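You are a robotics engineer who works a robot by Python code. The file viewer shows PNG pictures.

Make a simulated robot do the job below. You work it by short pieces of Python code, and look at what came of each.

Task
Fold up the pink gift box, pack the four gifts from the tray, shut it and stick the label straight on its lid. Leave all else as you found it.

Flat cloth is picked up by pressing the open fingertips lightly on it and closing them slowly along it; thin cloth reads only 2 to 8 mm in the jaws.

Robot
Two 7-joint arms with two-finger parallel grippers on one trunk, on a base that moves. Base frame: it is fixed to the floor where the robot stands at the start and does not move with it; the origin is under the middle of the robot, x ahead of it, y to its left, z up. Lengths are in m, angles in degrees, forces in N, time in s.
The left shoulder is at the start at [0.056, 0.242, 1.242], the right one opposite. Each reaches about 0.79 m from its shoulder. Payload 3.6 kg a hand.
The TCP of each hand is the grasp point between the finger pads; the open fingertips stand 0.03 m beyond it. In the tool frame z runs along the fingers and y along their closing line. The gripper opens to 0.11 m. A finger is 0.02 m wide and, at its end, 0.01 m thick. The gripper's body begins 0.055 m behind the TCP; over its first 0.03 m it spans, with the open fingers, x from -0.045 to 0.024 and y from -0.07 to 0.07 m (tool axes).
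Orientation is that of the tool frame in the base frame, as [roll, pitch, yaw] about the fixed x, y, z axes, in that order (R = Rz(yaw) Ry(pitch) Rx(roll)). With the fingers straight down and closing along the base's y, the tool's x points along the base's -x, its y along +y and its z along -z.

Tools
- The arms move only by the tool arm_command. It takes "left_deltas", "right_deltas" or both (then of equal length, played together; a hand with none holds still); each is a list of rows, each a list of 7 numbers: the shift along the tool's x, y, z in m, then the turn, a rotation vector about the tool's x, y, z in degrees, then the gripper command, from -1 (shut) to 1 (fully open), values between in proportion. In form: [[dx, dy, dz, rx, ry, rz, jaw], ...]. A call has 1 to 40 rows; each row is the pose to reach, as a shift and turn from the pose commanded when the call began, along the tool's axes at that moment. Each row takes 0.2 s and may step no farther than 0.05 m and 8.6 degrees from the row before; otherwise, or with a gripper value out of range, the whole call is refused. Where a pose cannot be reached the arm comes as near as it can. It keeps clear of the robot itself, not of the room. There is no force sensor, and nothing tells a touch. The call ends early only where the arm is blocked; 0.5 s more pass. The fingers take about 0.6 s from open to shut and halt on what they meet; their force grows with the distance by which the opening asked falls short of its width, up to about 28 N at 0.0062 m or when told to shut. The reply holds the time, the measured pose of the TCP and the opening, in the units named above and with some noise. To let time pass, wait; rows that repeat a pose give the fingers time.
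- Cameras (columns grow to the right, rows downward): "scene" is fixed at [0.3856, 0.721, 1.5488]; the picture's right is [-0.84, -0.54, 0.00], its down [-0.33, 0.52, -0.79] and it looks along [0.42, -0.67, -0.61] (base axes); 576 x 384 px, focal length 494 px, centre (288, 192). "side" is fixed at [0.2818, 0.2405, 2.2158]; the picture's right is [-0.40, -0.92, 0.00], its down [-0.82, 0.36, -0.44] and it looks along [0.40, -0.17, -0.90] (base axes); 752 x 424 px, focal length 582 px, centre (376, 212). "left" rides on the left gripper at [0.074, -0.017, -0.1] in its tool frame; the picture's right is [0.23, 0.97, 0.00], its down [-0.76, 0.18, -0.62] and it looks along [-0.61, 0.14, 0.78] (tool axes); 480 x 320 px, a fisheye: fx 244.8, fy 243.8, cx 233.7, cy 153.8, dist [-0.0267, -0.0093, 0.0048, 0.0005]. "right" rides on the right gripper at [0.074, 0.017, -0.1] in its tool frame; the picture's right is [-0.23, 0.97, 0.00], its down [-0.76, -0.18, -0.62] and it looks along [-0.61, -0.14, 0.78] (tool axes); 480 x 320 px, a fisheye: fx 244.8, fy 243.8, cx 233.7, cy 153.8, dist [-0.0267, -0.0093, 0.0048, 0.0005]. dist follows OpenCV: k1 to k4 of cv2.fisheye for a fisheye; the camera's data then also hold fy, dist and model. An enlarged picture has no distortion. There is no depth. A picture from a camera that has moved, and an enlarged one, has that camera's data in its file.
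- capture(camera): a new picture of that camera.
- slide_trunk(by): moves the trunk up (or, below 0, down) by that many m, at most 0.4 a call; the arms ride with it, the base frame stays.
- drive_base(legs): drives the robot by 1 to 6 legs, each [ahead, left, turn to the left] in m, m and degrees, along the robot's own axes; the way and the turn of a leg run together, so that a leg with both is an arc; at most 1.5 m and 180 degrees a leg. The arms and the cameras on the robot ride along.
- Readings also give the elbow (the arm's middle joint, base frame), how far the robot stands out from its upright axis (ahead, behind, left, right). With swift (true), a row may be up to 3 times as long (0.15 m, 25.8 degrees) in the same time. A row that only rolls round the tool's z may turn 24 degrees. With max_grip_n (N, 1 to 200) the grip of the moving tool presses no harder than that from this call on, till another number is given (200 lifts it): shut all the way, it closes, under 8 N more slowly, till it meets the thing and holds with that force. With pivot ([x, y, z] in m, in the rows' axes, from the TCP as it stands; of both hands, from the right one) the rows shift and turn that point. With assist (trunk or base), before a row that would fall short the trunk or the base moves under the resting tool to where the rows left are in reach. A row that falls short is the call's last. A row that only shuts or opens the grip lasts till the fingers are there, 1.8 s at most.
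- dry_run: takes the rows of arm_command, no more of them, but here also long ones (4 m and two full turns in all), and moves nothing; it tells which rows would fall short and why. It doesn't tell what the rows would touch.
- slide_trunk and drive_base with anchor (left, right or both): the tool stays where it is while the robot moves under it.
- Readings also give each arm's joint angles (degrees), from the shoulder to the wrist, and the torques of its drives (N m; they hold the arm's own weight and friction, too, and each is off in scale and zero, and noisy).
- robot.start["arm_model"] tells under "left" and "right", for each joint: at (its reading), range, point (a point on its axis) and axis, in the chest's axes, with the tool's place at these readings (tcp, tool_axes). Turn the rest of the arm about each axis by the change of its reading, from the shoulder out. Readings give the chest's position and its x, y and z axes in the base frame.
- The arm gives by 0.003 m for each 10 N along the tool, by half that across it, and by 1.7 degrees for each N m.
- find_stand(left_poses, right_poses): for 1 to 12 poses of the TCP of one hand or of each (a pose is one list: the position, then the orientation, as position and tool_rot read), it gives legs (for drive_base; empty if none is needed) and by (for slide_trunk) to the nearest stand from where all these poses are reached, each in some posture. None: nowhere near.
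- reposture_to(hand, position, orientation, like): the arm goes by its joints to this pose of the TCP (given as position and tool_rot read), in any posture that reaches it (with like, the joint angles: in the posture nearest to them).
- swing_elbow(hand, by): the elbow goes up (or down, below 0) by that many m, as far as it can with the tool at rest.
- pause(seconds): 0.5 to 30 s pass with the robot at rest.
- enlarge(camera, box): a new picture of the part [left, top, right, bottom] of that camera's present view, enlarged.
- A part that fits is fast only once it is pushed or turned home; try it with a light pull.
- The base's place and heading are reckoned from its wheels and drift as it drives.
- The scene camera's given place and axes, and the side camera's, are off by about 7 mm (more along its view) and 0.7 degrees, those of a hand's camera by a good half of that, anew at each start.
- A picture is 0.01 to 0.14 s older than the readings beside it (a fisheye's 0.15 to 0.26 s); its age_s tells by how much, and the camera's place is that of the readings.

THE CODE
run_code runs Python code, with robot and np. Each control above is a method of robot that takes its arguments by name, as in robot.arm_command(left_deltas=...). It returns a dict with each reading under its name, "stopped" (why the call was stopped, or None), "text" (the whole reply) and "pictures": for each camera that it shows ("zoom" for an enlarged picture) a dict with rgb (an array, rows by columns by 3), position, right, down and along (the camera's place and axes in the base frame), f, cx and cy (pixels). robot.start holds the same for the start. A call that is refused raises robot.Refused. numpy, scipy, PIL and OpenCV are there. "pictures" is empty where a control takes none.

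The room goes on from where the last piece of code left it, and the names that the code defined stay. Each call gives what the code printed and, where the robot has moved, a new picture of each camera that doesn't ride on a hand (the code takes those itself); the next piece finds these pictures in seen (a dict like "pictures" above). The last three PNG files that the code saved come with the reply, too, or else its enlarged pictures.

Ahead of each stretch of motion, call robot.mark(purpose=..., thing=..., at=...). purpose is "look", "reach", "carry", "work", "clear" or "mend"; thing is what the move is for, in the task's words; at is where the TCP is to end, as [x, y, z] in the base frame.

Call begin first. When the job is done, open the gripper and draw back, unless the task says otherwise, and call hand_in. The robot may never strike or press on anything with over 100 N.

Request:
begin()

```text
The code runs in /workdir/runs/start0.
time_s: 0.0
left_position: [0.3477, -0.0225, 1.0918]
left_tool_rot: [180.0, 0.1, 180.0]
left_opening: 0.11
left_joint angles: [112.2, 9.2, -98.1, 109.3, 132.6, -95.6, 126.6]
left_joint torques: [14.72, 1.15, 5.78, -1.09, 0.01, -0.23, 0.04]
left_elbow: [0.357, 0.2602, 1.3215]
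right_position: [0.3859, -0.4193, 1.0285]
right_tool_rot: [180.0, -0.1, -179.9]
right_opening: 0.1102
right_joint angles: [66.9, -20.2, 62.7, 114.4, 45.4, 153.1, 32.3]
right_joint torques: [16.83, 1.0, -6.15, 1.45, -0.08, -0.25, 0.07]
right_elbow: [0.326, -0.1592, 1.1068]
trunk travel left (down, up): [-0.357, 0.406]
robot x, y, heading: [0.0033, 0.0023, 0.2]
stands out: [0.443, 0.276, 0.323, 0.489]
chest position: [0.037, -0.0001, 1.2445]
chest axes: [[0.9948, 0.0, -0.1017], [0.0, 1.0, 0.0001], [0.1017, -0.0001, 0.9948]]
at 0 s; pictures: scene, side
```

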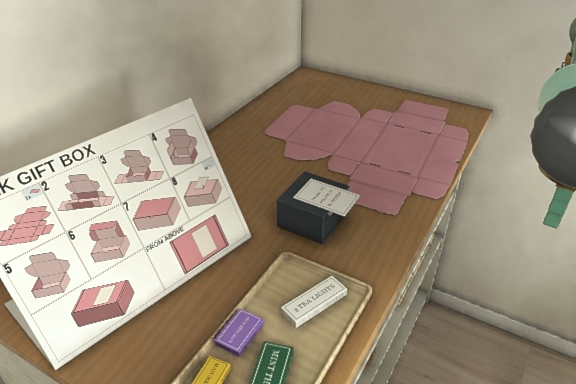

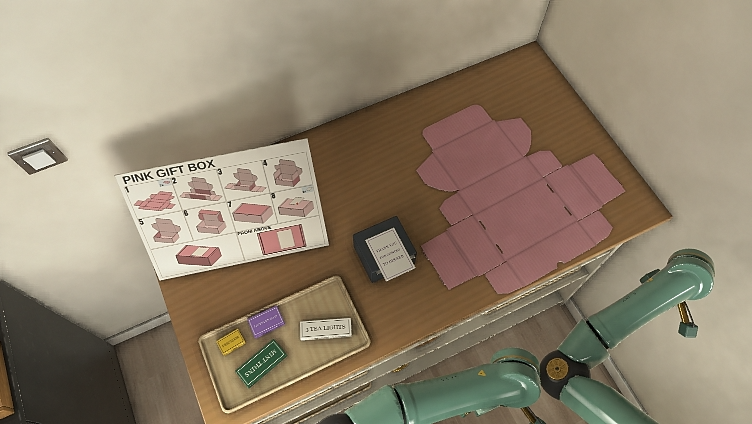

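```python
from PIL import Image
print(robot.start.keys())
print(robot.start['text'])
print(robot.start['arm_model'])
def save(p,name):
    Image.fromarray(p['rgb']).save(name)
r=robot.enlarge(camera='side',box=[110,130,335,285]); print(r['text']); save(r['pictures']['zoom'],'a.png')
r=robot.enlarge(camera='scene',box=[0,90,260,375]); save(r['pictures']['zoom'],'b.png')
r=robot.enlarge(camera='side',box=[400,90,640,310]); save(r['pictures']['zoom'],'c.png')
print({k:v for k,v in r['pictures']['zoom'].items() if k!='rgb'}, r['pictures']['zoom']['rgb'].shape)
```

```text
dict_keys(['stopped', 'text', 'time_s', 'left_position', 'left_tool_rot', 'left_opening', 'left_joint angles', 'left_joint torques', 'left_elbow', 'right_position', 'right_tool_rot', 'right_opening', 'right_joint angles', 'right_joint torques', 'right_elbow', 'trunk travel left (down, up)', 'robot x, y, heading', 'stands out', 'chest position', 'chest axes', 'pictures', 'arm_model'])
time_s: 0.0
left_position: [0.3477, -0.0225, 1.0918]
left_tool_rot: [180.0, 0.1, 180.0]
left_opening: 0.11
left_joint angles: [112.2, 9.2, -98.1, 109.3, 132.6, -95.6, 126.6]
left_joint torques: [14.72, 1.15, 5.78, -1.09, 0.01, -0.23, 0.04]
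left_elbow: [0.357, 0.2602, 1.3215]
right_position: [0.3859, -0.4193, 1.0285]
right_tool_rot: [180.0, -0.1, -179.9]
right_opening: 0.1102
right_joint angles: [66.9, -20.2, 62.7, 114.4, 45.4, 153.1, 32.3]
right_joint torques: [16.83, 1.0, -6.15, 1.45, -0.08, -0.25, 0.07]
right_elbow: [0.326, -0.1592, 1.1068]
trunk travel left (down, up): [-0.357, 0.406]
robot x, y, heading: [0.0033, 0.0023, 0.2]
stands out: [0.443, 0.276, 0.323, 0.489]
chest position: [0.037, -0.0001, 1.2445]
chest axes: [[0.9948, 0.0, -0.1017], [0.0, 1.0, 0.0001], [0.1017, -0.0001, 0.9948]]
{'left': {'at': [112.17, 9.23, -98.06, 109.29, 132.57, -95.64, 126.62], 'range': [[-66.0, 170.0], [-23.0, 147.0], [-147.0, 147.0], [2.0, 144.0], [-164.0, 164.0], [-164.0, 164.0], [-172.0, 172.0]], 'point': [[0.0194, 0.1738, 0.0002], [0.0194, 0.2418, 0.0002], [0.1049, 0.2568, 0.0351], [0.3103, 0.2634, 0.1145], [0.327, 0.1685, 0.1067], [0.3048, -0.0225, 0.0697], [0.3104, -0.0225, 0.0149]], 'axis': [[0.0, -1.0, 0.0001], [-0.3778, 0.0001, 0.9259], [-0.9139, -0.1604, -0.3729], [0.3532, 0.1383, -0.9253], [0.1132, 0.9754, 0.189], [-0.7426, 0.5162, 0.4267], [-0.1018, 0.0001, 0.9948]], 'slides': [False, False, False, False, False, False, False], 'tcp': [0.3242, -0.0226, -0.1194], 'tool_axes': [[-0.9948, -0.0004, -0.1018], [-0.0004, 1.0, -0.0001], [0.1018, -0.0001, -0.9948]]}, 'right': {'at': [66.87, -20.16, 62.67, 114.4, 45.43, 153.14, 32.31], 'range': [[-66.0, 170.0], [-23.0, 147.0], [-147.0, 147.0], [2.0, 144.0], [-164.0, 164.0], [-164.0, 164.0], [-172.0, 172.0]], 'point': [[0.0193, -0.1736, 0.0002], [0.0193, -0.2416, 0.0002], [0.1002, -0.2093, -0.0342], [0.3022, -0.1584, -0.1059], [0.3366, -0.2424, -0.0726], [0.3491, -0.419, 0.0111], [0.3547, -0.419, -0.0436]], 'axis': [[0.0, -1.0, 0.0001], [-0.3923, -0.0001, -0.9198], [0.8635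, 0.3447, -0.3683], [-0.2029, -0.4311, -0.8792], [0.0638, -0.9018, 0.4274], [0.5114, -0.7319, -0.4504], [0.1021, 0.0001, -0.9948]], 'slides': [False, False, False, False, False, False, False], 'tcp': [0.3685, -0.419, -0.1779], 'tool_axes': [[-0.9948, 0.0002, -0.1021], [0.0002, 1.0, 0.0001], [0.1021, 0.0001, -0.9948]]}}
2.74 times; it has an f, cx and cy of its own
{'position': array([0.2818, 0.2405, 2.2158]), 'right': array([-0.3995, -0.9167,  0.    ]), 'down': array([-0.8247,  0.3594, -0.4367]), 'along': array([ 0.4003, -0.1745, -0.8996]), 'f': 1122.6, 'cx': 98.5, 'cy': 235.1, 'age_s': 0.069} (424, 752, 3)
at 0 s; pictures: a.png, b.png, c.png
```

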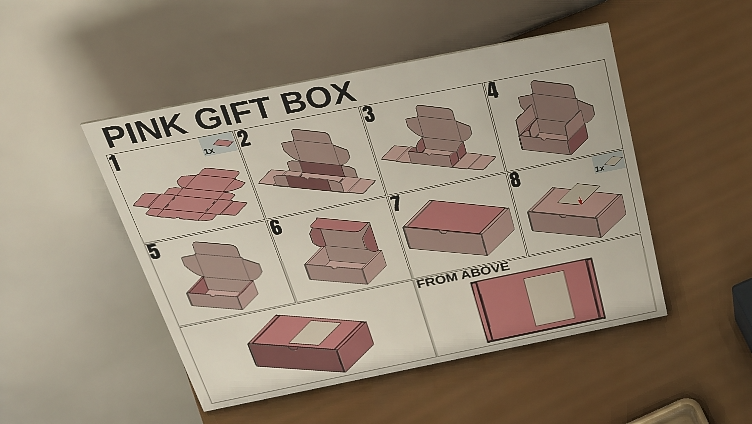

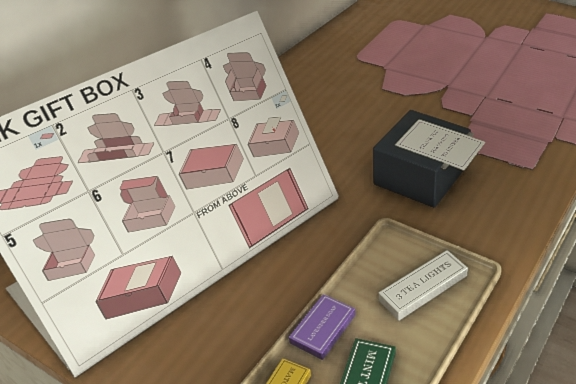

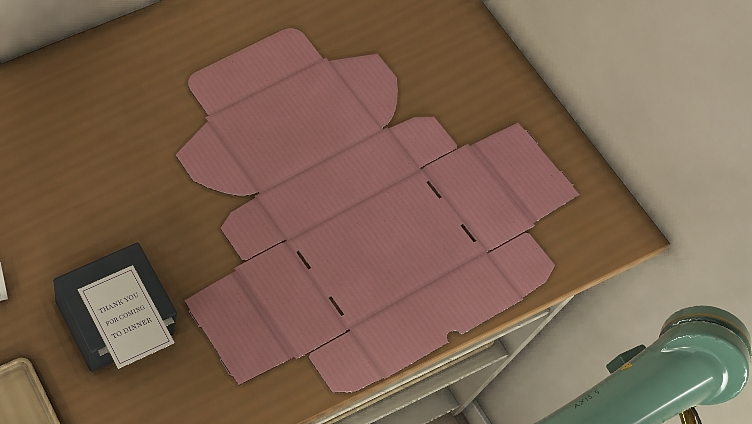

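```python
r=robot.enlarge(camera='side',box=[118,165,228,227]); save(r['pictures']['zoom'],'a.png')
r=robot.enlarge(camera='side',box=[210,145,320,207]); save(r['pictures']['zoom'],'b.png')
r=robot.enlarge(camera='side',box=[135,200,245,262]); save(r['pictures']['zoom'],'c.png')
```

```text
at 0 s; pictures: a.png, b.png, c.png
```

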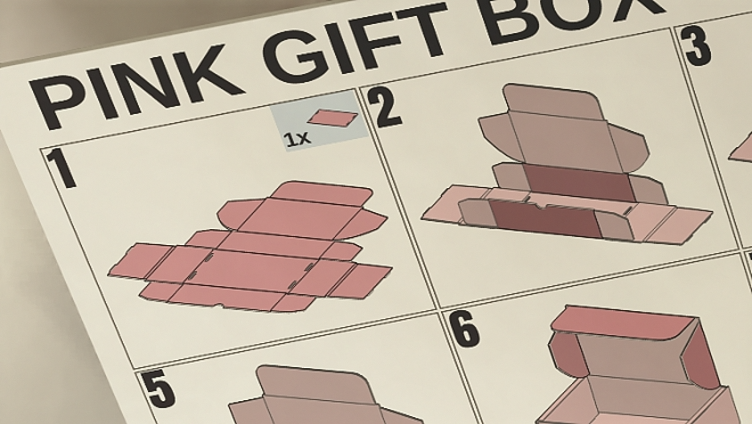

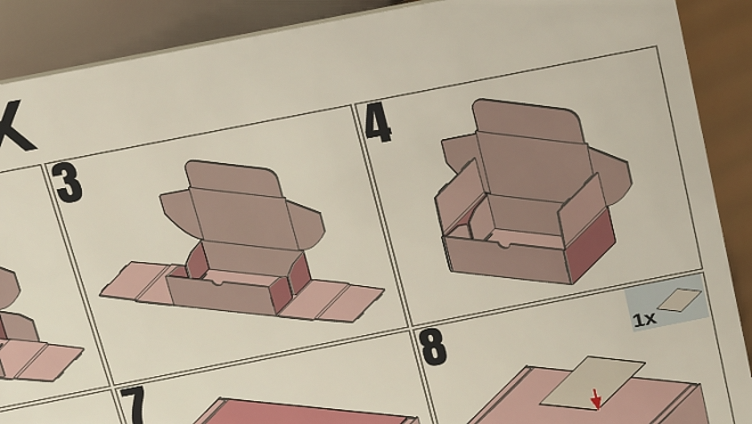

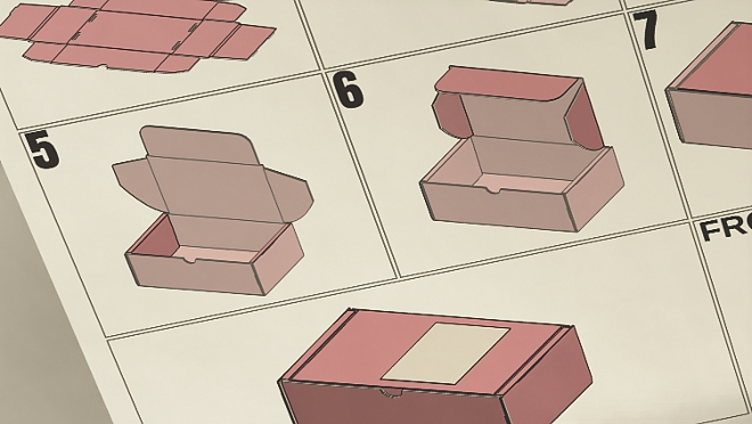

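```python
r=robot.enlarge(camera='scene',box=[0,165,126,249]); save(r['pictures']['zoom'],'a.png')
r=robot.enlarge(camera='scene',box=[100,115,226,199]); save(r['pictures']['zoom'],'b.png')
r=robot.enlarge(camera='scene',box=[15,210,150,305]); save(r['pictures']['zoom'],'c.png')
```

```text
at 0 s; pictures: a.png, b.png, c.png
```

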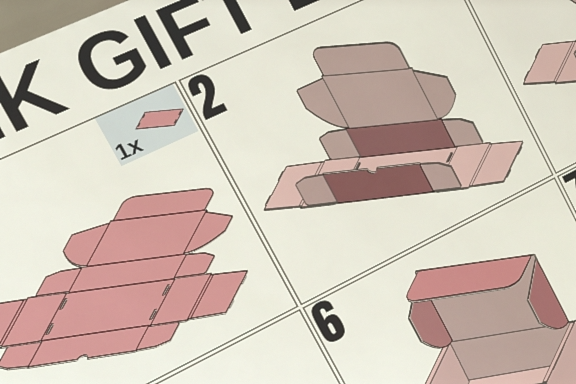

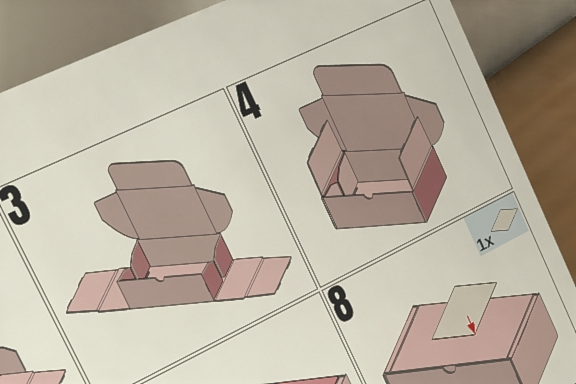

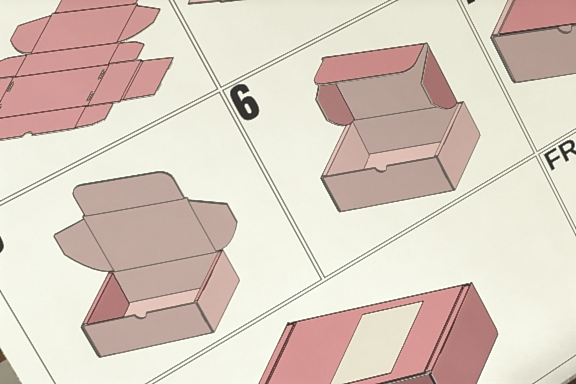

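```python
r=robot.enlarge(camera='scene',box=[115,160,265,275]); save(r['pictures']['zoom'],'a.png')
r=robot.enlarge(camera='scene',box=[255,155,375,250]); save(r['pictures']['zoom'],'b.png')
r=robot.enlarge(camera='scene',box=[260,85,480,230]); save(r['pictures']['zoom'],'c.png')
```

```text
at 0 s; pictures: a.png, b.png, c.png
```

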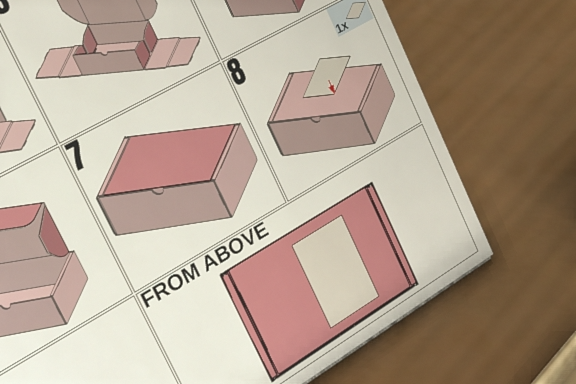

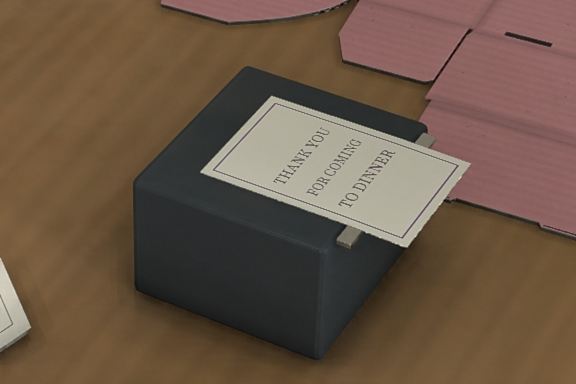

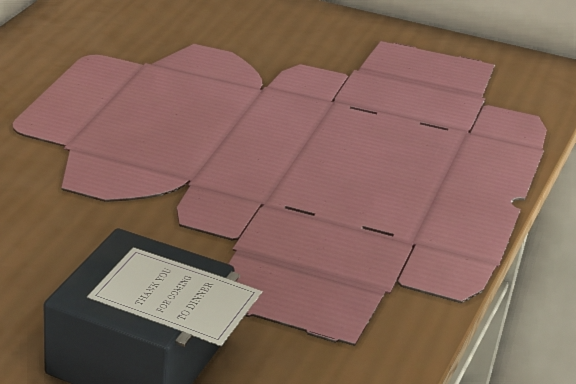

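```python
import cv2, json, os
from scipy.spatial.transform import Rotation as Rot
np.set_printoptions(precision=4,suppress=True,linewidth=160)
def ray(p,u,v):
    if 'dist' in p and p.get('dist') is not None:
        K=np.array([[p['f'],0,p['cx']],[0,p.get('fy',p['f']),p['cy']],[0,0,1.]])
        q=cv2.fisheye.undistortPoints(np.array([[[u,v]]],float),K,np.array(p['dist'],float))[0,0]
        x,y=q
    else:
        x=(u-p['cx'])/p['f']; y=(v-p['cy'])/p['f']
    d=np.array(p['along'])+x*np.array(p['right'])+y*np.array(p['down'])
    return np.array(p['position']),d/np.linalg.norm(d)
def onz(p,u,v,z):
    o,d=ray(p,u,v); return o+d*(z-o[2])/d[2]
def tri(*obs):
    A=np.zeros((3,3));b=np.zeros(3);rs=[]
    for p,u,v in obs:
        o,d=ray(p,u,v);M=np.eye(3)-np.outer(d,d);A+=M;b+=M@o;rs.append((o,M))
    X=np.linalg.solve(A,b)
    return X,[round(float(np.linalg.norm(M@(X-o))),4) for o,M in rs]
def proj(p,X):
    X=np.asarray(X,float);d=X-np.array(p['position'])
    x=d@np.array(p['right']);y=d@np.array(p['down']);z=d@np.array(p['along'])
    if 'dist' in p and p.get('dist') is not None:
        r=np.hypot(x,y)+1e-12;th=np.arctan2(r,z);k=p['dist']
        td=th*(1+k[0]*th**2+k[1]*th**4+k[2]*th**6+k[3]*th**8)
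        return np.stack([p['cx']+p['f']*td*x/r,p['cy']+p.get('fy',p['f'])*td*y/r],-1)
    return np.stack([p['cx']+p['f']*x/z,p['cy']+p['f']*y/z],-1)
def zoom(cam,box,name=None):
    p=robot.enlarge(camera=cam,box=[int(b) for b in box])['pictures']['zoom']
    if name: save(p,name)
    return p
def cap(cam,name=None,s=2):
    p=robot.capture(camera=cam)['pictures'][cam]
    if name: Image.fromarray(p['rgb']).resize((p['rgb'].shape[1]*s,p['rgb'].shape[0]*s),Image.LANCZOS).save(name)
    return p
pl=cap('left','a.png');pr=cap('right','b.png')
print({k:v for k,v in pl.items() if k!='rgb'})
zs=zoom('side',[400,90,640,310]); zc=zoom('scene',[260,85,480,230])
for a,b in [((297.5,251),(286,208)),((310,268),(314,214)),((330,297),(363,228)),((342,315),(393,234)),((427,181),(350,108)),((440,197),(377,112)),((462,225),(420,124)),((475,241),(448,128)),((520,123),(380,42)),((579,195),(495,66)),((238,384),(356,344))]:
    print(tri((zs,*a),(zc,*b)))
```

```text
{'position': array([ 0.2755, -0.0406,  1.1917]), 'right': array([-0.2284,  0.9736, -0.0016]), 'down': array([0.7614, 0.1796, 0.6229]), 'along': array([ 0.6067,  0.1411, -0.7823]), 'f': 244.8, 'cx': 233.7, 'cy': 153.8, 'fy': 243.8, 'dist': array([-0.0267, -0.0093,  0.0048,  0.0005]), 'model': 'fisheye', 'age_s': 0.188}
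(array([ 0.7646, -0.2624,  0.8433]), [0.0012, 0.0012])
(array([ 0.736 , -0.2653,  0.8446]), [0.002, 0.002])
(array([ 0.6882, -0.27  ,  0.8437]), [0.0016, 0.0016])
(array([ 0.6588, -0.2708,  0.8473]), [0.002, 0.002])
(array([ 0.7891, -0.4796,  0.8407]), [0.0014, 0.0014])
(array([ 0.759 , -0.4812,  0.8441]), [0.0016, 0.0016])
(array([ 0.7118, -0.4883,  0.8403]), [0.0024, 0.0024])
(array([ 0.6823, -0.4896,  0.8442]), [0.0021, 0.0021])
(array([ 0.8216, -0.654 ,  0.8351]), [0.0031, 0.0031])
(array([ 0.6869, -0.663 ,  0.8382]), [0.0018, 0.0018])
(array([ 0.6274, -0.1035,  0.8474]), [0.0008, 0.0008])
at 0 s; pictures: a.png, b.png
```

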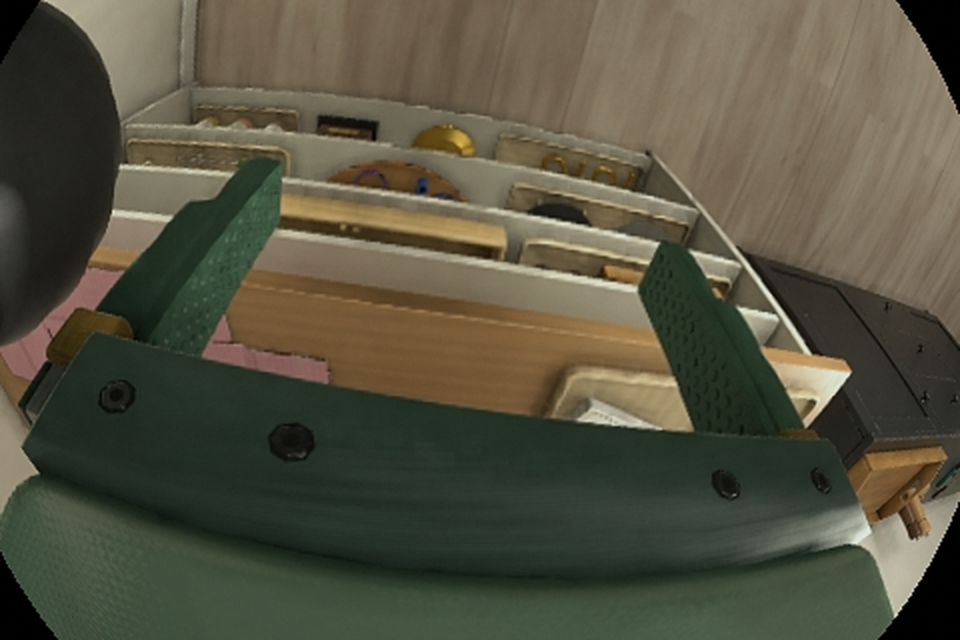

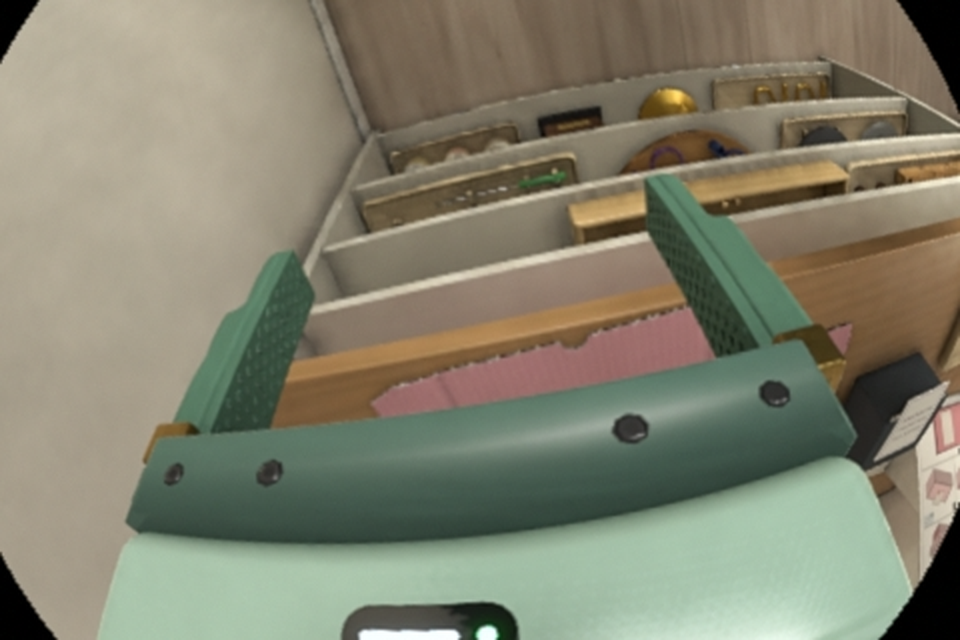

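```python
from PIL import ImageDraw
def ortho(ps,z,xr,yr,res=0.0005,name=None,grid=0.05):
    xs=np.arange(xr[1],xr[0],-res); ys=np.arange(yr[1],yr[0],-res)
    X,Y=np.meshgrid(xs,ys,indexing='ij'); P=np.stack([X,Y,np.full_like(X,z)],-1)
    out=np.zeros(X.shape+(3,),np.uint8)
    if isinstance(ps,dict): ps=[ps]
    for p in ps:
        uv=proj(p,P).astype(np.float32); h,w=p['rgb'].shape[:2]
        m=(uv[...,0]>=1)&(uv[...,0]<w-2)&(uv[...,1]>=1)&(uv[...,1]<h-2)&(((P-p['position'])@p['along'])>0)
        im=cv2.remap(p['rgb'],uv[...,0],uv[...,1],cv2.INTER_CUBIC)
        out[m]=im[m]
    I=Image.fromarray(out)
    if grid:
        d=ImageDraw.Draw(I)
        for x in np.arange(np.ceil(xr[0]/grid)*grid,xr[1],grid):
            r=(xr[1]-x)/res; d.text((2,r-10),'%.2f'%x,fill=(255,255,0))
            for y in np.arange(np.ceil(yr[0]/grid)*grid,yr[1],grid):
                c=(yr[1]-y)/res; d.line([c-3,r,c+3,r],fill=(0,255,255)); d.line([c,r-3,c,r+3],fill=(0,255,255))
        for y in np.arange(np.ceil(yr[0]/grid)*grid,yr[1],grid):
            d.text(((yr[1]-y)/res-12,2),'%.2f'%y,fill=(255,255,0))
    if name: I.save(name)
    return out
side0=cap('side'); scene0=cap('scene')
tiles=[zoom('side',[x,y,x+126,y+71]) for x in (390,510) for y in (95,160,225)]
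ortho([side0],0.843,(0.45,1.25),(-0.85,0.65),0.00125,'a.png',0.1)
ortho([side0]+tiles,0.843,(0.52,1.12),(-0.72,-0.02),0.0005,'b.png',0.05)
tiles2=[zoom('scene',[x,y,x+108,y+72]) for x in (260,360,400) for y in (92,150)]
ortho([scene0]+tiles2,0.843,(0.52,1.12),(-0.72,-0.02),0.0005,'c.png',0.05)
```

```text
at 0 s; pictures: a.png, b.png, c.png
```

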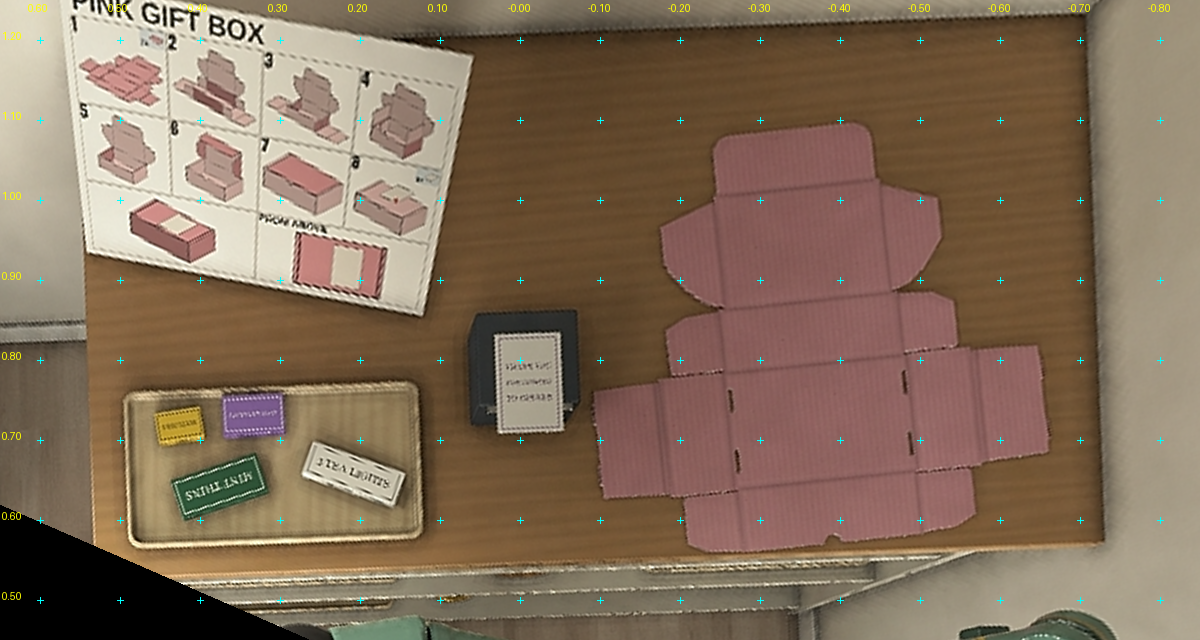

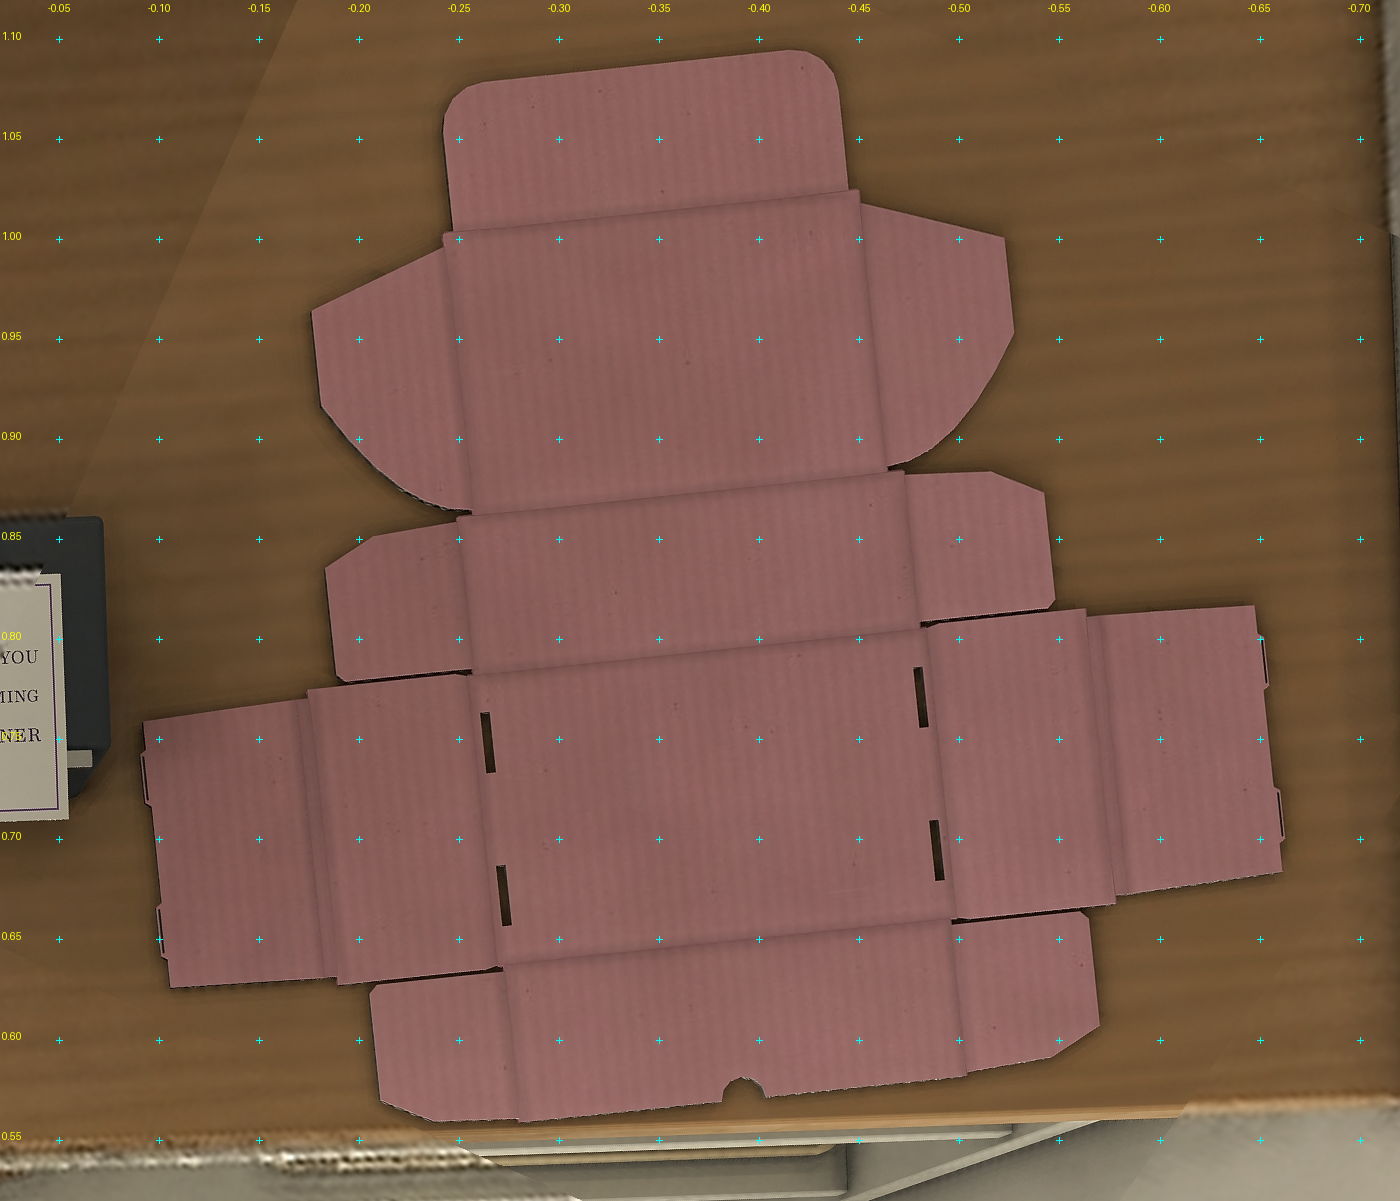

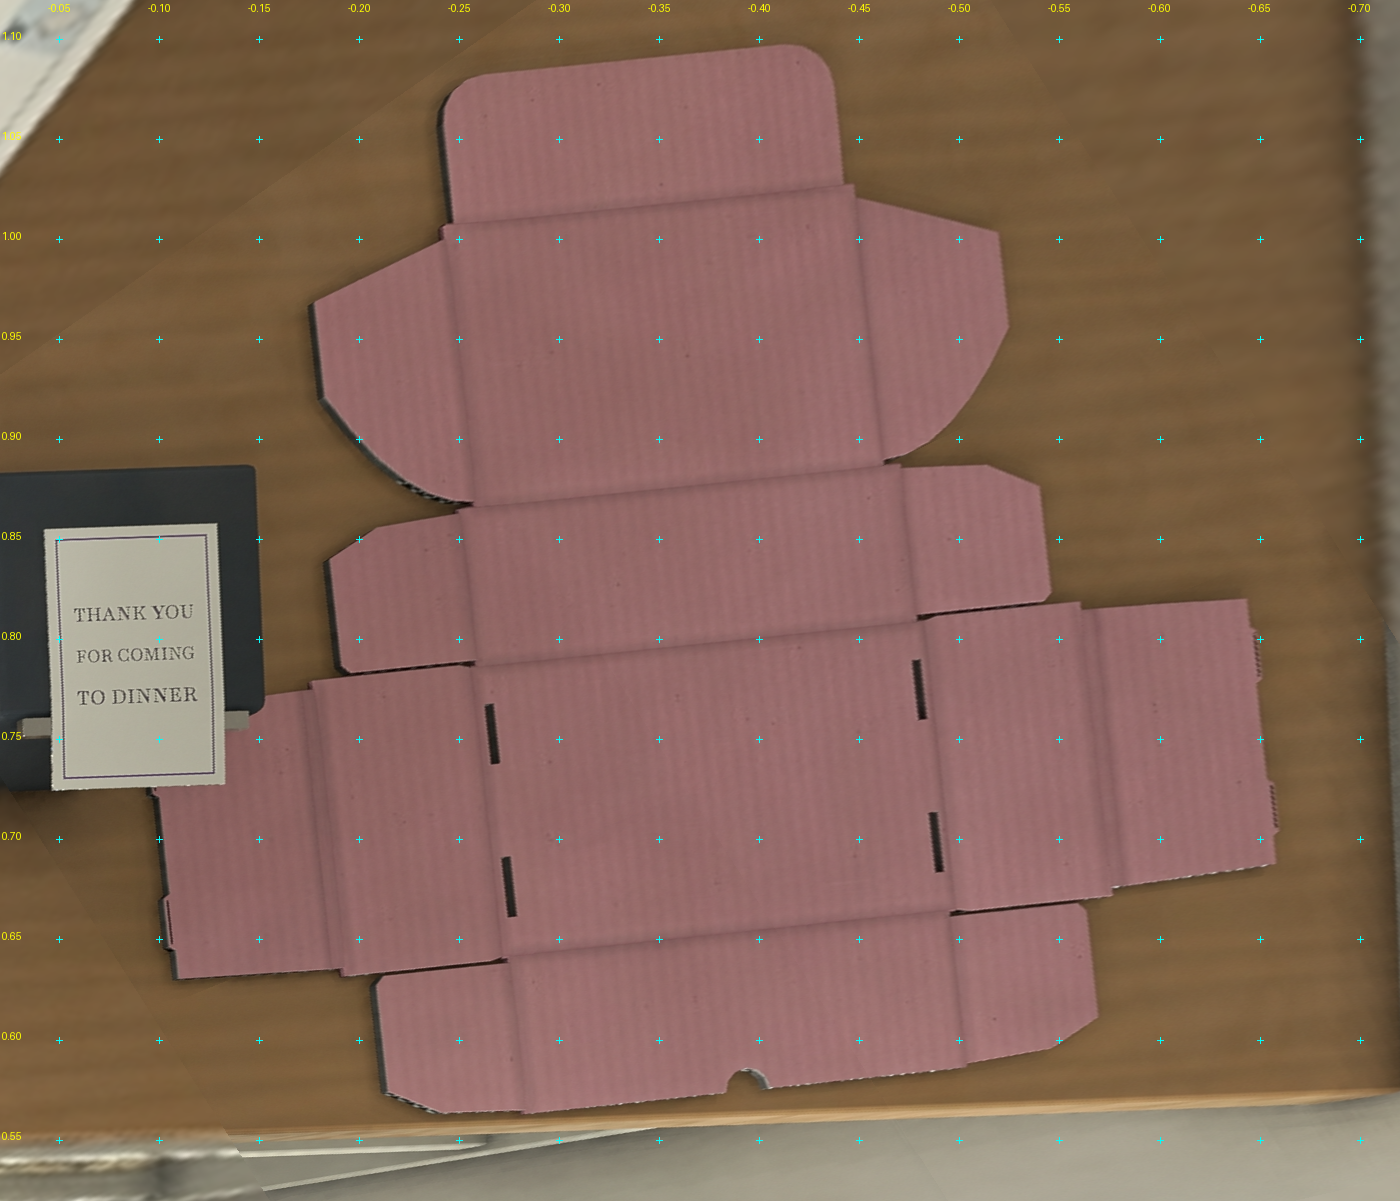

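```python
z1=zoom('scene',[345,165,441,229],'a.png')
z2=zoom('scene',[260,105,356,169],'b.png')
z3=zoom('scene',[400,90,496,154],'c.png')
```

```text
at 0 s; pictures: a.png, b.png, c.png
```

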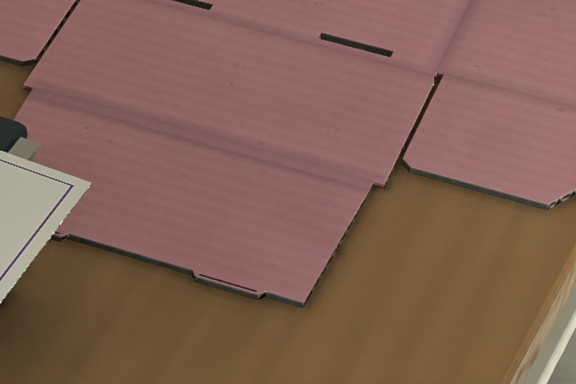

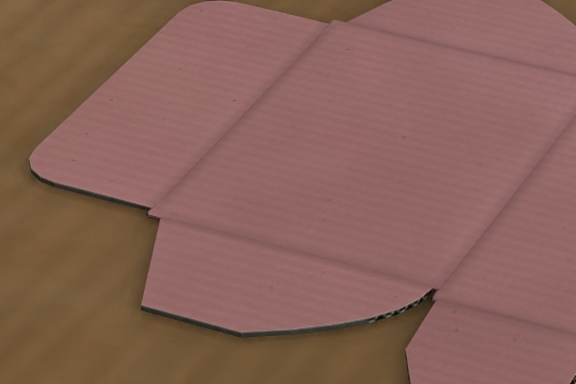

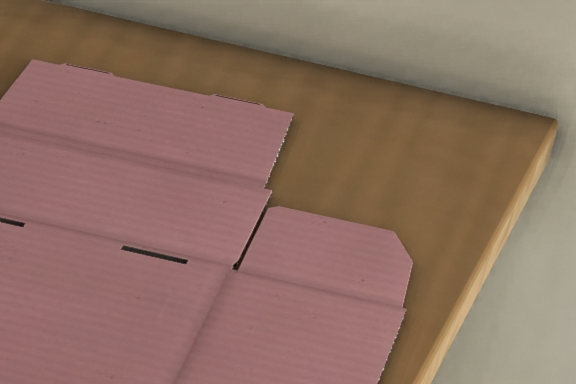

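```python
z4=zoom('side',[195,280,375,400],'a.png')
z5=zoom('scene',[180,260,366,384],'b.png')
z6=zoom('scene',[360,180,576,384],'c.png')
```

```text
at 0 s; pictures: a.png, b.png, c.png
```

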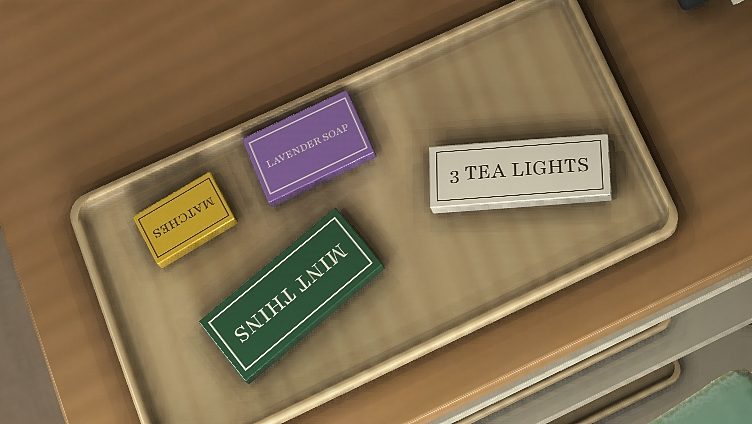

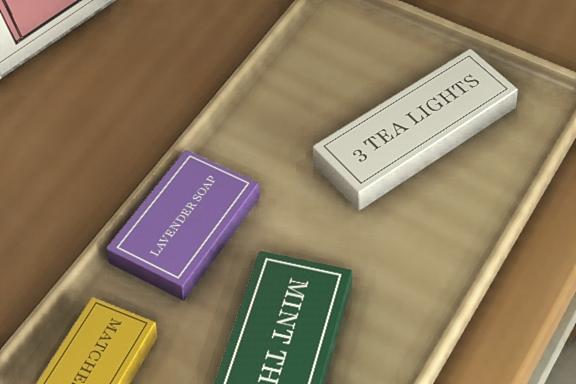

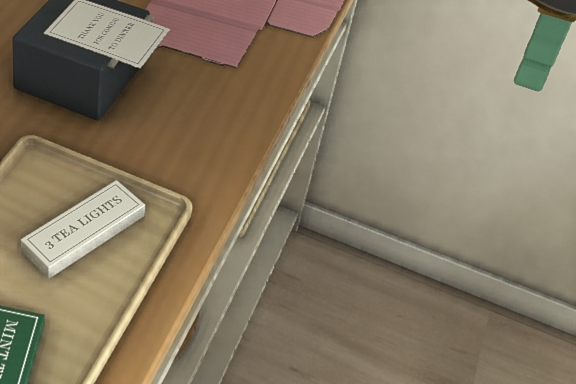

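```python
print('tea');T=[tri((z4,*a),(z5,*b)) for a,b in [((429,147),(313,147)),((608,134),(471,49)),((611,193),(517,88)),((431,205),(359,192))]];print(T)
print('soap');S=[tri((z4,*a),(z5,*b)) for a,b in [((243,137),(107,248)),((346,90),(186,151)),((374,152),(260,180)),((269,199),(182,285))]];print(S)
print('mint');print([tri((z4,*a),(z5,*b)) for a,b in [((336,208),(259,251)),((383,263),(352,269))]])
print('match');print([tri((z4,*a),(z5,*b)) for a,b in [((211,171),(92,297)),((236,215),(157,322))]])
print('baseboard',onz(z6,301,228,0),onz(z6,575,342,0))
print('table corners',onz(side0,672,216,0.84),onz(side0,537,41,0.84))
# label
zl=zoom('side',[330,205,456,290],'a.png'); zl2=zoom('scene',[255,155,375,250])
def o2w(c,r): return np.array([1.12-r*0.0005,-0.02-c*0.0005])
pts=dict(slotLb=(488,742),slotLf=(503.5,895),slotRb=(921,697),slotRf=(936.5,850),baseLb=(467,674),baseRb=(926,627),baseLf=(497,966),baseRf=(956,918),
 sideLb=(308,690),sideLf=(338,985),sideRb=(1086,609),sideRf=(1116,904),inLb=(143,722),inLf=(170,988),inRb=(1255,605),inRf=(1282,871),
 earLf0=(370,993),earLf1=(381,1101),earLf2=(433,1121),frontL=(519,1121),frontR=(967,1075),earRf1=(1099,1025),earRf0=(1088,918),notch=(741,1077),
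 earLb0=(336,674),earLb1=(325,568),earLb2=(373,537),backL=(457,517),backR=(904,470),lidL=(443,233),lidR=(859,190),lid0L=(472,511),lid0R=(888,467),wingL0=(311,312),wingL1=(321,406),wingR0=(1004,237),wingR1=(1014,332),
 flapL=(453,231),flapR=(849,190),flapTL=(485,81),flapTR=(792,50),tabL0=(141,756),tabL1=(146,802))
W={k:o2w(*v) for k,v in pts.items()}
C=(W['slotLb']+W['slotLf']+W['slotRb']+W['slotRf'])/4
uu=(W['inRb']+W['inRf']-W['inLb']-W['inLf']);uu/=np.linalg.norm(uu);vv=np.array([-uu[1],uu[0]])
print(C,uu,vv,np.degrees(np.arctan2(vv[1],vv[0])))
for k in W: print(k,np.round(np.array([(W[k]-C)@uu,(W[k]-C)@vv])*1000,1))
```

```text
tea
[(array([0.6914, 0.2583, 0.8687]), [0.0018, 0.0018]), (array([0.6522, 0.1454, 0.8678]), [0.0018, 0.0018]), (array([0.6146, 0.1588, 0.8688]), [0.002, 0.002]), (array([0.6541, 0.2705, 0.8684]), [0.0014, 0.0014])]
soap
[(array([0.7484, 0.3703, 0.8655]), [0.0016, 0.0016]), (array([0.7518, 0.2963, 0.8651]), [0.0017, 0.0017]), (array([0.703 , 0.2932, 0.8692]), [0.0021, 0.0021]), (array([0.7013, 0.3675, 0.8659]), [0.0015, 0.0015])]
mint
[(array([0.6789, 0.329 , 0.8654]), [0.0023, 0.0023]), (array([0.632 , 0.3125, 0.866 ]), [0.0019, 0.0019])]
match
[(array([0.7356, 0.3973, 0.865 ]), [0.0022, 0.0022]), (array([0.7   , 0.3908, 0.8645]), [0.0011, 0.0011])]
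baseboard [ 0.6015 -0.678   0.    ] [ 0.0702 -0.6902 -0.    ]
table corners [ 0.5739 -0.7318  0.84  ] [ 1.2306 -0.7108  0.84  ]
[ 0.722  -0.3761] [ 0.1046 -0.9945] [0.9945 0.1046] 6.0063238219514465
slotLb [-108.7   38.6]
slotLf [-109.   -38.3]
slotRb [109.   38.3]
slotRf [108.7 -38.6]
baseLb [-115.6   73.5]
baseRb [115.1  72.9]
baseLf [-115.9  -73.3]
baseRf [114.8 -73.4]
sideLb [-195.5   73.9]
sideLf [-196.   -74.4]
sideRb [195.6  73.4]
sideRf [195.1 -74.8]
inLb [-279.2   66.6]
inLf [-279.7  -67.1]
inRb [279.9  66.6]
inRf [279.4 -67.1]
earLf0 [-180.5  -80.1]
earLf1 [-180.7 -134.3]
earLf2 [-155.9 -147. ]
frontL [-113.1 -151.5]
frontR [ 112.1 -152.1]
earRf1 [ 180.3 -134.1]
earRf0 [180.5 -80.3]
notch [  -0.4 -141.2]
earLb0 [-180.7   80.4]
earLb1 [-180.6  133.6]
earLb2 [-155.1  146.5]
backL [-112.3  152.1]
backR [112.4 152.1]
lidL [-104.4  294. ]
lidR [104.7 293.7]
lid0L [-104.6  154.3]
lid0R [104.6 154.4]
wingL0 [-174.2  261.7]
wingL1 [-174.1  214.4]
wingR0 [174.3 262.7]
wingR1 [174.3 214.9]
flapL [-99.4 294.5]
flapR [ 99.7 294.2]
flapTL [-75.6 367.4]
flapTR [ 78.7 366.8]
tabL0 [-282.    49.8]
tabL1 [-281.9   26.6]
at 0 s; pictures: a.png
```

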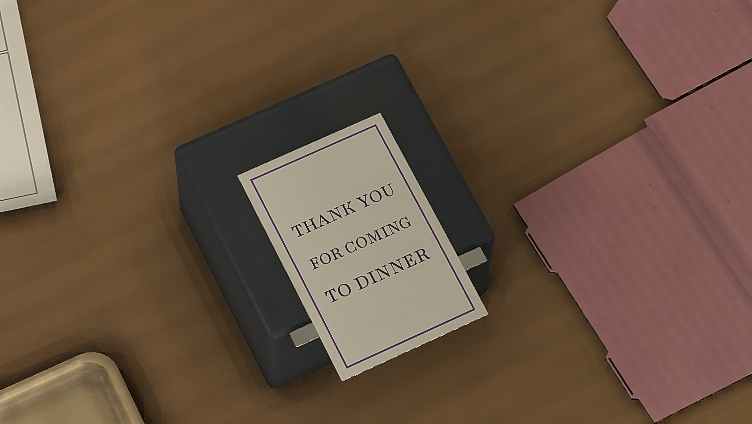

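```python
h1=zoom('side',[590,230,752,360],'a.png')
h2=zoom('scene',[480,150,576,240],'b.png')
h3=zoom('right',[280,60,440,200],'c.png')
for a,b in [((238,175),(201,171)),((380,113),(272,96)),((488,314),(471,163)),((342,381),(407,247))]:
    print(tri((zl,*a),(zl2,*b)))
for a,b in [((175,150),(134,183)),((395,54),(246,66)),((272,335),(326,250)),((272,388),(319,359))]:
    print(tri((zl,*a),(zl2,*b)))
```

```text
(array([0.8001, 0.0437, 0.923 ]), [0.0017, 0.0017])
(array([ 0.8033, -0.0331,  0.9215]), [0.0017, 0.0017])
(array([ 0.6879, -0.037 ,  0.9217]), [0.0019, 0.0019])
(array([0.6849, 0.0399, 0.9221]), [0.0019, 0.0019])
(array([0.8261, 0.0661, 0.9192]), [0.0018, 0.0018])
(array([ 0.8313, -0.0537,  0.918 ]), [0.0021, 0.0021])
(array([0.7189, 0.0606, 0.92  ]), [0.0012, 0.0012])
(array([0.7181, 0.0617, 0.8484]), [0.0017, 0.0017])
at 0 s; pictures: a.png, b.png, c.png
```

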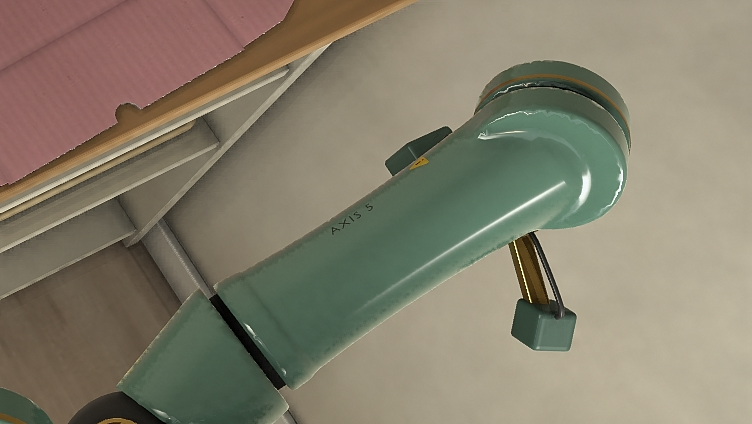

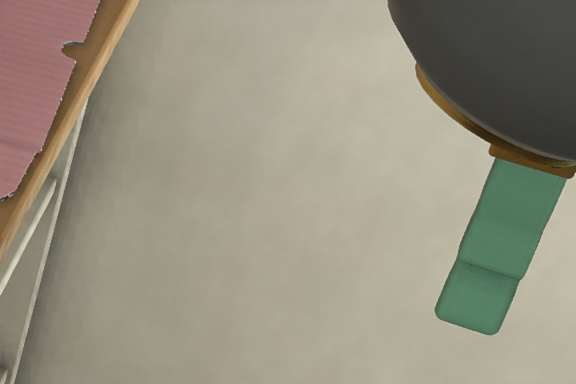

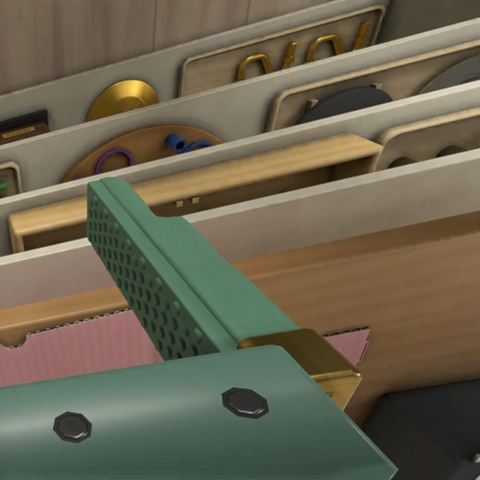

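```python
S0=robot.start
def RR(rpy): return Rot.from_euler('xyz',rpy,degrees=True).as_matrix()
Rr=RR(S0['right_tool_rot']);Pr=np.array(S0['right_position'])
Rl=RR(S0['left_tool_rot']);Pl=np.array(S0['left_position'])
def onplane(p,u,v,P0,n):
    o,d=ray(p,u,v); return o+d*((P0-o)@n)/(d@n)
for q in [(88,182),(100,179),(120,178),(157,217),(182,216),(219,262),(299,330),(222,353),(238,348)]:
    X=onplane(h3,*q,Pr+Rr[:,0]*0.01,Rr[:,0]); print(q,np.round(Rr.T@(X-Pr)*1000,1))
for x in(0.01,-0.01):
  for y in (0.055,0.065):
    print(x,y,proj(h3,Pr+Rr@[x,y,0.03]),proj(h2,Pr+Rr@[x,y,0.03]),proj(h2,Pr+Rr@[x,-y,0.03]))
h4=zoom('right',[70,110,190,230],'a.png')
h5=zoom('left',[40,65,160,185],'b.png')
h6=zoom('left',[300,105,420,225],'c.png')
for x in(0.01,-0.01):
  for y in (0.055,0.065):
    print(x,y,proj(h4,Pr+Rr@[x,-y,0.03]),proj(h5,Pl+Rl@[x,-y,0.03]),proj(h6,Pl+Rl@[x,y,0.03]))
```

```text
(88, 182) [10.  54.5 26.9]
(100, 179) [10.  58.1 27.1]
(120, 178) [10.  63.1 25.1]
(157, 217) [10.  63.2  0.2]
(182, 216) [10.  68.3 -1.5]
(219, 262) [ 10.   66.6 -21.7]
(299, 330) [ 10.   68.2 -43.5]
(222, 353) [ 10.   54.8 -46. ]
(238, 348) [ 10.   57.6 -45.4]
0.01 0.055 [ 86.5961 177.5264] [521.3134 -59.0714] [ 554.2255 -149.1127]
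0.01 0.065 [120.8284 170.1475] [518.0925 -50.2598] [ 557.0062 -156.7201]
-0.01 0.055 [ 86.1178 234.3918] [478.5735 -69.9936] [ 514.0033 -158.6584]
-0.01 0.065 [117.4677 228.1925] [475.1083 -61.3217] [ 516.9984 -166.1537]
0.01 0.055 [345.598   77.7344] [445.0105 166.4107] [ 66.0759 110.5142]
0.01 0.065 [301.5679  87.2252] [399.5339 156.5798] [105.1099 118.9524]
-0.01 0.055 [385.9509 152.9671] [444.7572 242.3238] [ 29.65   177.4951]
-0.01 0.065 [344.8506 161.0945] [403.078  234.0536] [ 66.1039 184.7285]
at 0 s; pictures: a.png, b.png, c.png
```

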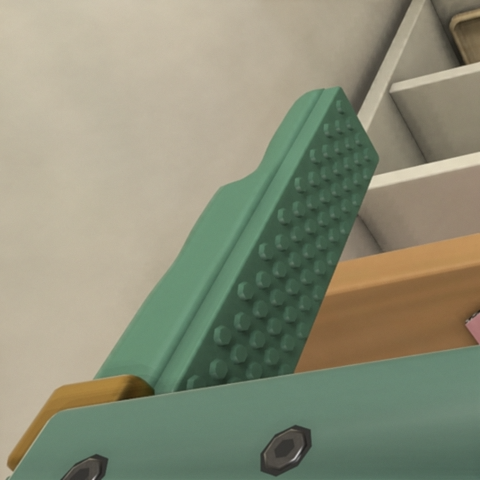

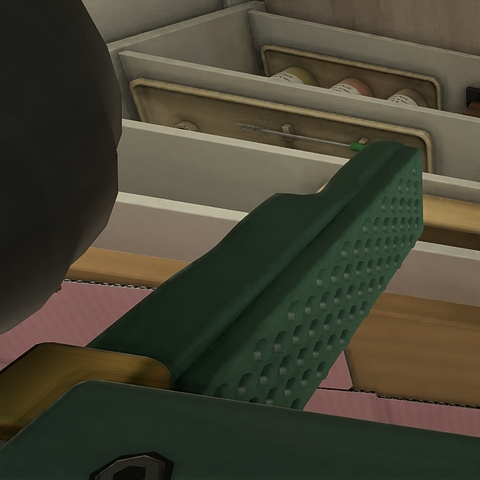

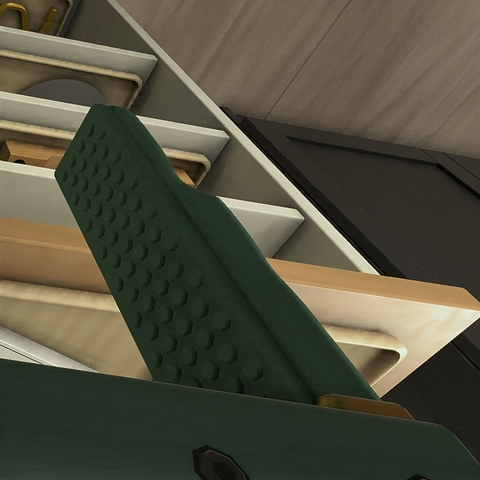

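```python
from scipy.optimize import least_squares
AM=S0['arm_model']
def fk(h,q,chest=None):
    m=AM[h];R=np.eye(3);t=np.zeros(3);pts=[];axs=[]
    for i in range(7):
        p=np.array(m['point'][i]);a=np.array(m['axis'][i]);a=a/np.linalg.norm(a)
        pts.append(R@p+t);axs.append(R@a)
        Ri=Rot.from_rotvec(a*np.radians(q[i]-m['at'][i])).as_matrix()
        t=t+R@(p-Ri@p);R=R@Ri
    P=R@np.array(m['tcp'])+t;Rt=R@np.array(m['tool_axes']).T
    pts=np.array(pts);axs=np.array(axs)
    if chest is not None:
        c,Rc=chest;P=c+Rc@P;Rt=Rc@Rt;pts=c+pts@Rc.T;axs=axs@Rc.T
    return P,Rt,pts,axs
def chest_of(s): return np.array(s['chest position']),np.array(s['chest axes']).T
for h in('left','right'):
    P,Rt,pts,axs=fk(h,S0[h+'_joint angles'],chest_of(S0));print(h,P,Rot.from_matrix(Rt).as_euler('xyz',degrees=True));print(pts);print(axs)
w=zoom('side',[440,230,752,424])
I=Image.fromarray(w['rgb']);d=ImageDraw.Draw(I)
for h in('left','right'):
    P,Rt,pts,axs=fk(h,S0[h+'_joint angles'],chest_of(S0))
    for i in range(3,7):
        a=proj(w,pts[i]);d.ellipse([a[0]-3,a[1]-3,a[0]+3,a[1]+3],fill='red')
    for s in(-0.1,-0.05,0.05,0.1):
        a=proj(w,pts[5]+s*axs[5]);d.ellipse([a[0]-2,a[1]-2,a[0]+2,a[1]+2],fill='yellow');d.text(tuple(a),str(s))
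    a=proj(w,P+Rt@[0.074,-0.017 if h=='left' else 0.017,-0.1]);d.ellipse([a[0]-3,a[1]-3,a[0]+3,a[1]+3],fill='blue')
    print('px per m at wrist',w['f']/((pts[5]-w['position'])@w['along']))
I.save('a.png')
w=zoom('scene',[400,0,576,240]);I=Image.fromarray(w['rgb']);d=ImageDraw.Draw(I)
for h in('left','right'):
    P,Rt,pts,axs=fk(h,S0[h+'_joint angles'],chest_of(S0))
    for i in range(3,7):
        a=proj(w,pts[i]);d.ellipse([a[0]-3,a[1]-3,a[0]+3,a[1]+3],fill='red')
    for s in(-0.1,-0.05,0.05,0.1):
        a=proj(w,pts[5]+s*axs[5]);d.ellipse([a[0]-2,a[1]-2,a[0]+2,a[1]+2],fill='yellow');d.text(tuple(a),str(s))
    for x in(-.01,.01):
        for y in(-.065,.065):
            a=proj(w,P+Rt@[x,y,0.03]);d.ellipse([a[0]-1,a[1]-1,a[0]+1,a[1]+1],fill='blue');print(h,x,y,proj(h2,P+Rt@[x,y,0.03]))
I.save('b.png')
print(robot.find_stand(left_poses=[[0.915,-0.19,0.872,180,0,180]],right_poses=[[0.60,-0.30,0.865,180,45,180]])['text'])
```

```text
left [ 0.3471 -0.0227  1.0926] [ 179.9738   -0.022  -179.999 ]
[[ 0.0563  0.1737  1.2427]
 [ 0.0563  0.2417  1.2428]
 [ 0.1449  0.2566  1.2688]
 [ 0.3573  0.2631  1.327 ]
 [ 0.3731  0.1682  1.3175]
 [ 0.3472 -0.0227  1.2827]
 [ 0.3471 -0.0227  1.2276]]
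[[ 0.     -1.     -0.    ]
 [-0.2822  0.      0.9593]
 [-0.947  -0.1598 -0.2786]
 [ 0.2577  0.1391 -0.9561]
 [ 0.1322  0.9752  0.1775]
 [-0.6951  0.516   0.5006]
 [ 0.0004 -0.0004  1.    ]]
right [ 0.3854 -0.4189  1.03  ] [ 179.9669   -0.0139 -179.9732]
[[ 0.0562 -0.1737  1.2427]
 [ 0.0562 -0.2417  1.2427]
 [ 0.1332 -0.2093  1.2003]
 [ 0.3269 -0.1583  1.1086]
 [ 0.3645 -0.2423  1.1381]
 [ 0.3855 -0.419   1.22  ]
 [ 0.3855 -0.4189  1.165 ]]
[[ 0.     -1.     -0.    ]
 [-0.4834 -0.     -0.8754]
 [ 0.8215  0.3454 -0.4536]
 [-0.2908 -0.4305 -0.8545]
 [ 0.1071 -0.9021  0.4179]
 [ 0.463  -0.7314 -0.5007]
 [-0.0002  0.0006 -1.    ]]
px per m at wrist 1396.622889016336
px per m at wrist 1209.58463804322
left -0.01 -0.065 [513.5364 123.2912]
left -0.01 0.065 [452.4097 307.4519]
left 0.01 -0.065 [569.1837 139.5381]
left 0.01 0.065 [513.9787 327.778 ]
right -0.01 -0.065 [ 518.7585 -167.9925]
right -0.01 0.065 [476.652  -63.3921]
right 0.01 -0.065 [ 558.8023 -158.492 ]
right 0.01 0.065 [519.6765 -52.2579]
legs: [[0.225, -0.075, 0.0], [0.0, 0.0, -60.0]]
by: -0.1
at 0 s; pictures: scene, side, a.png, b.png
```

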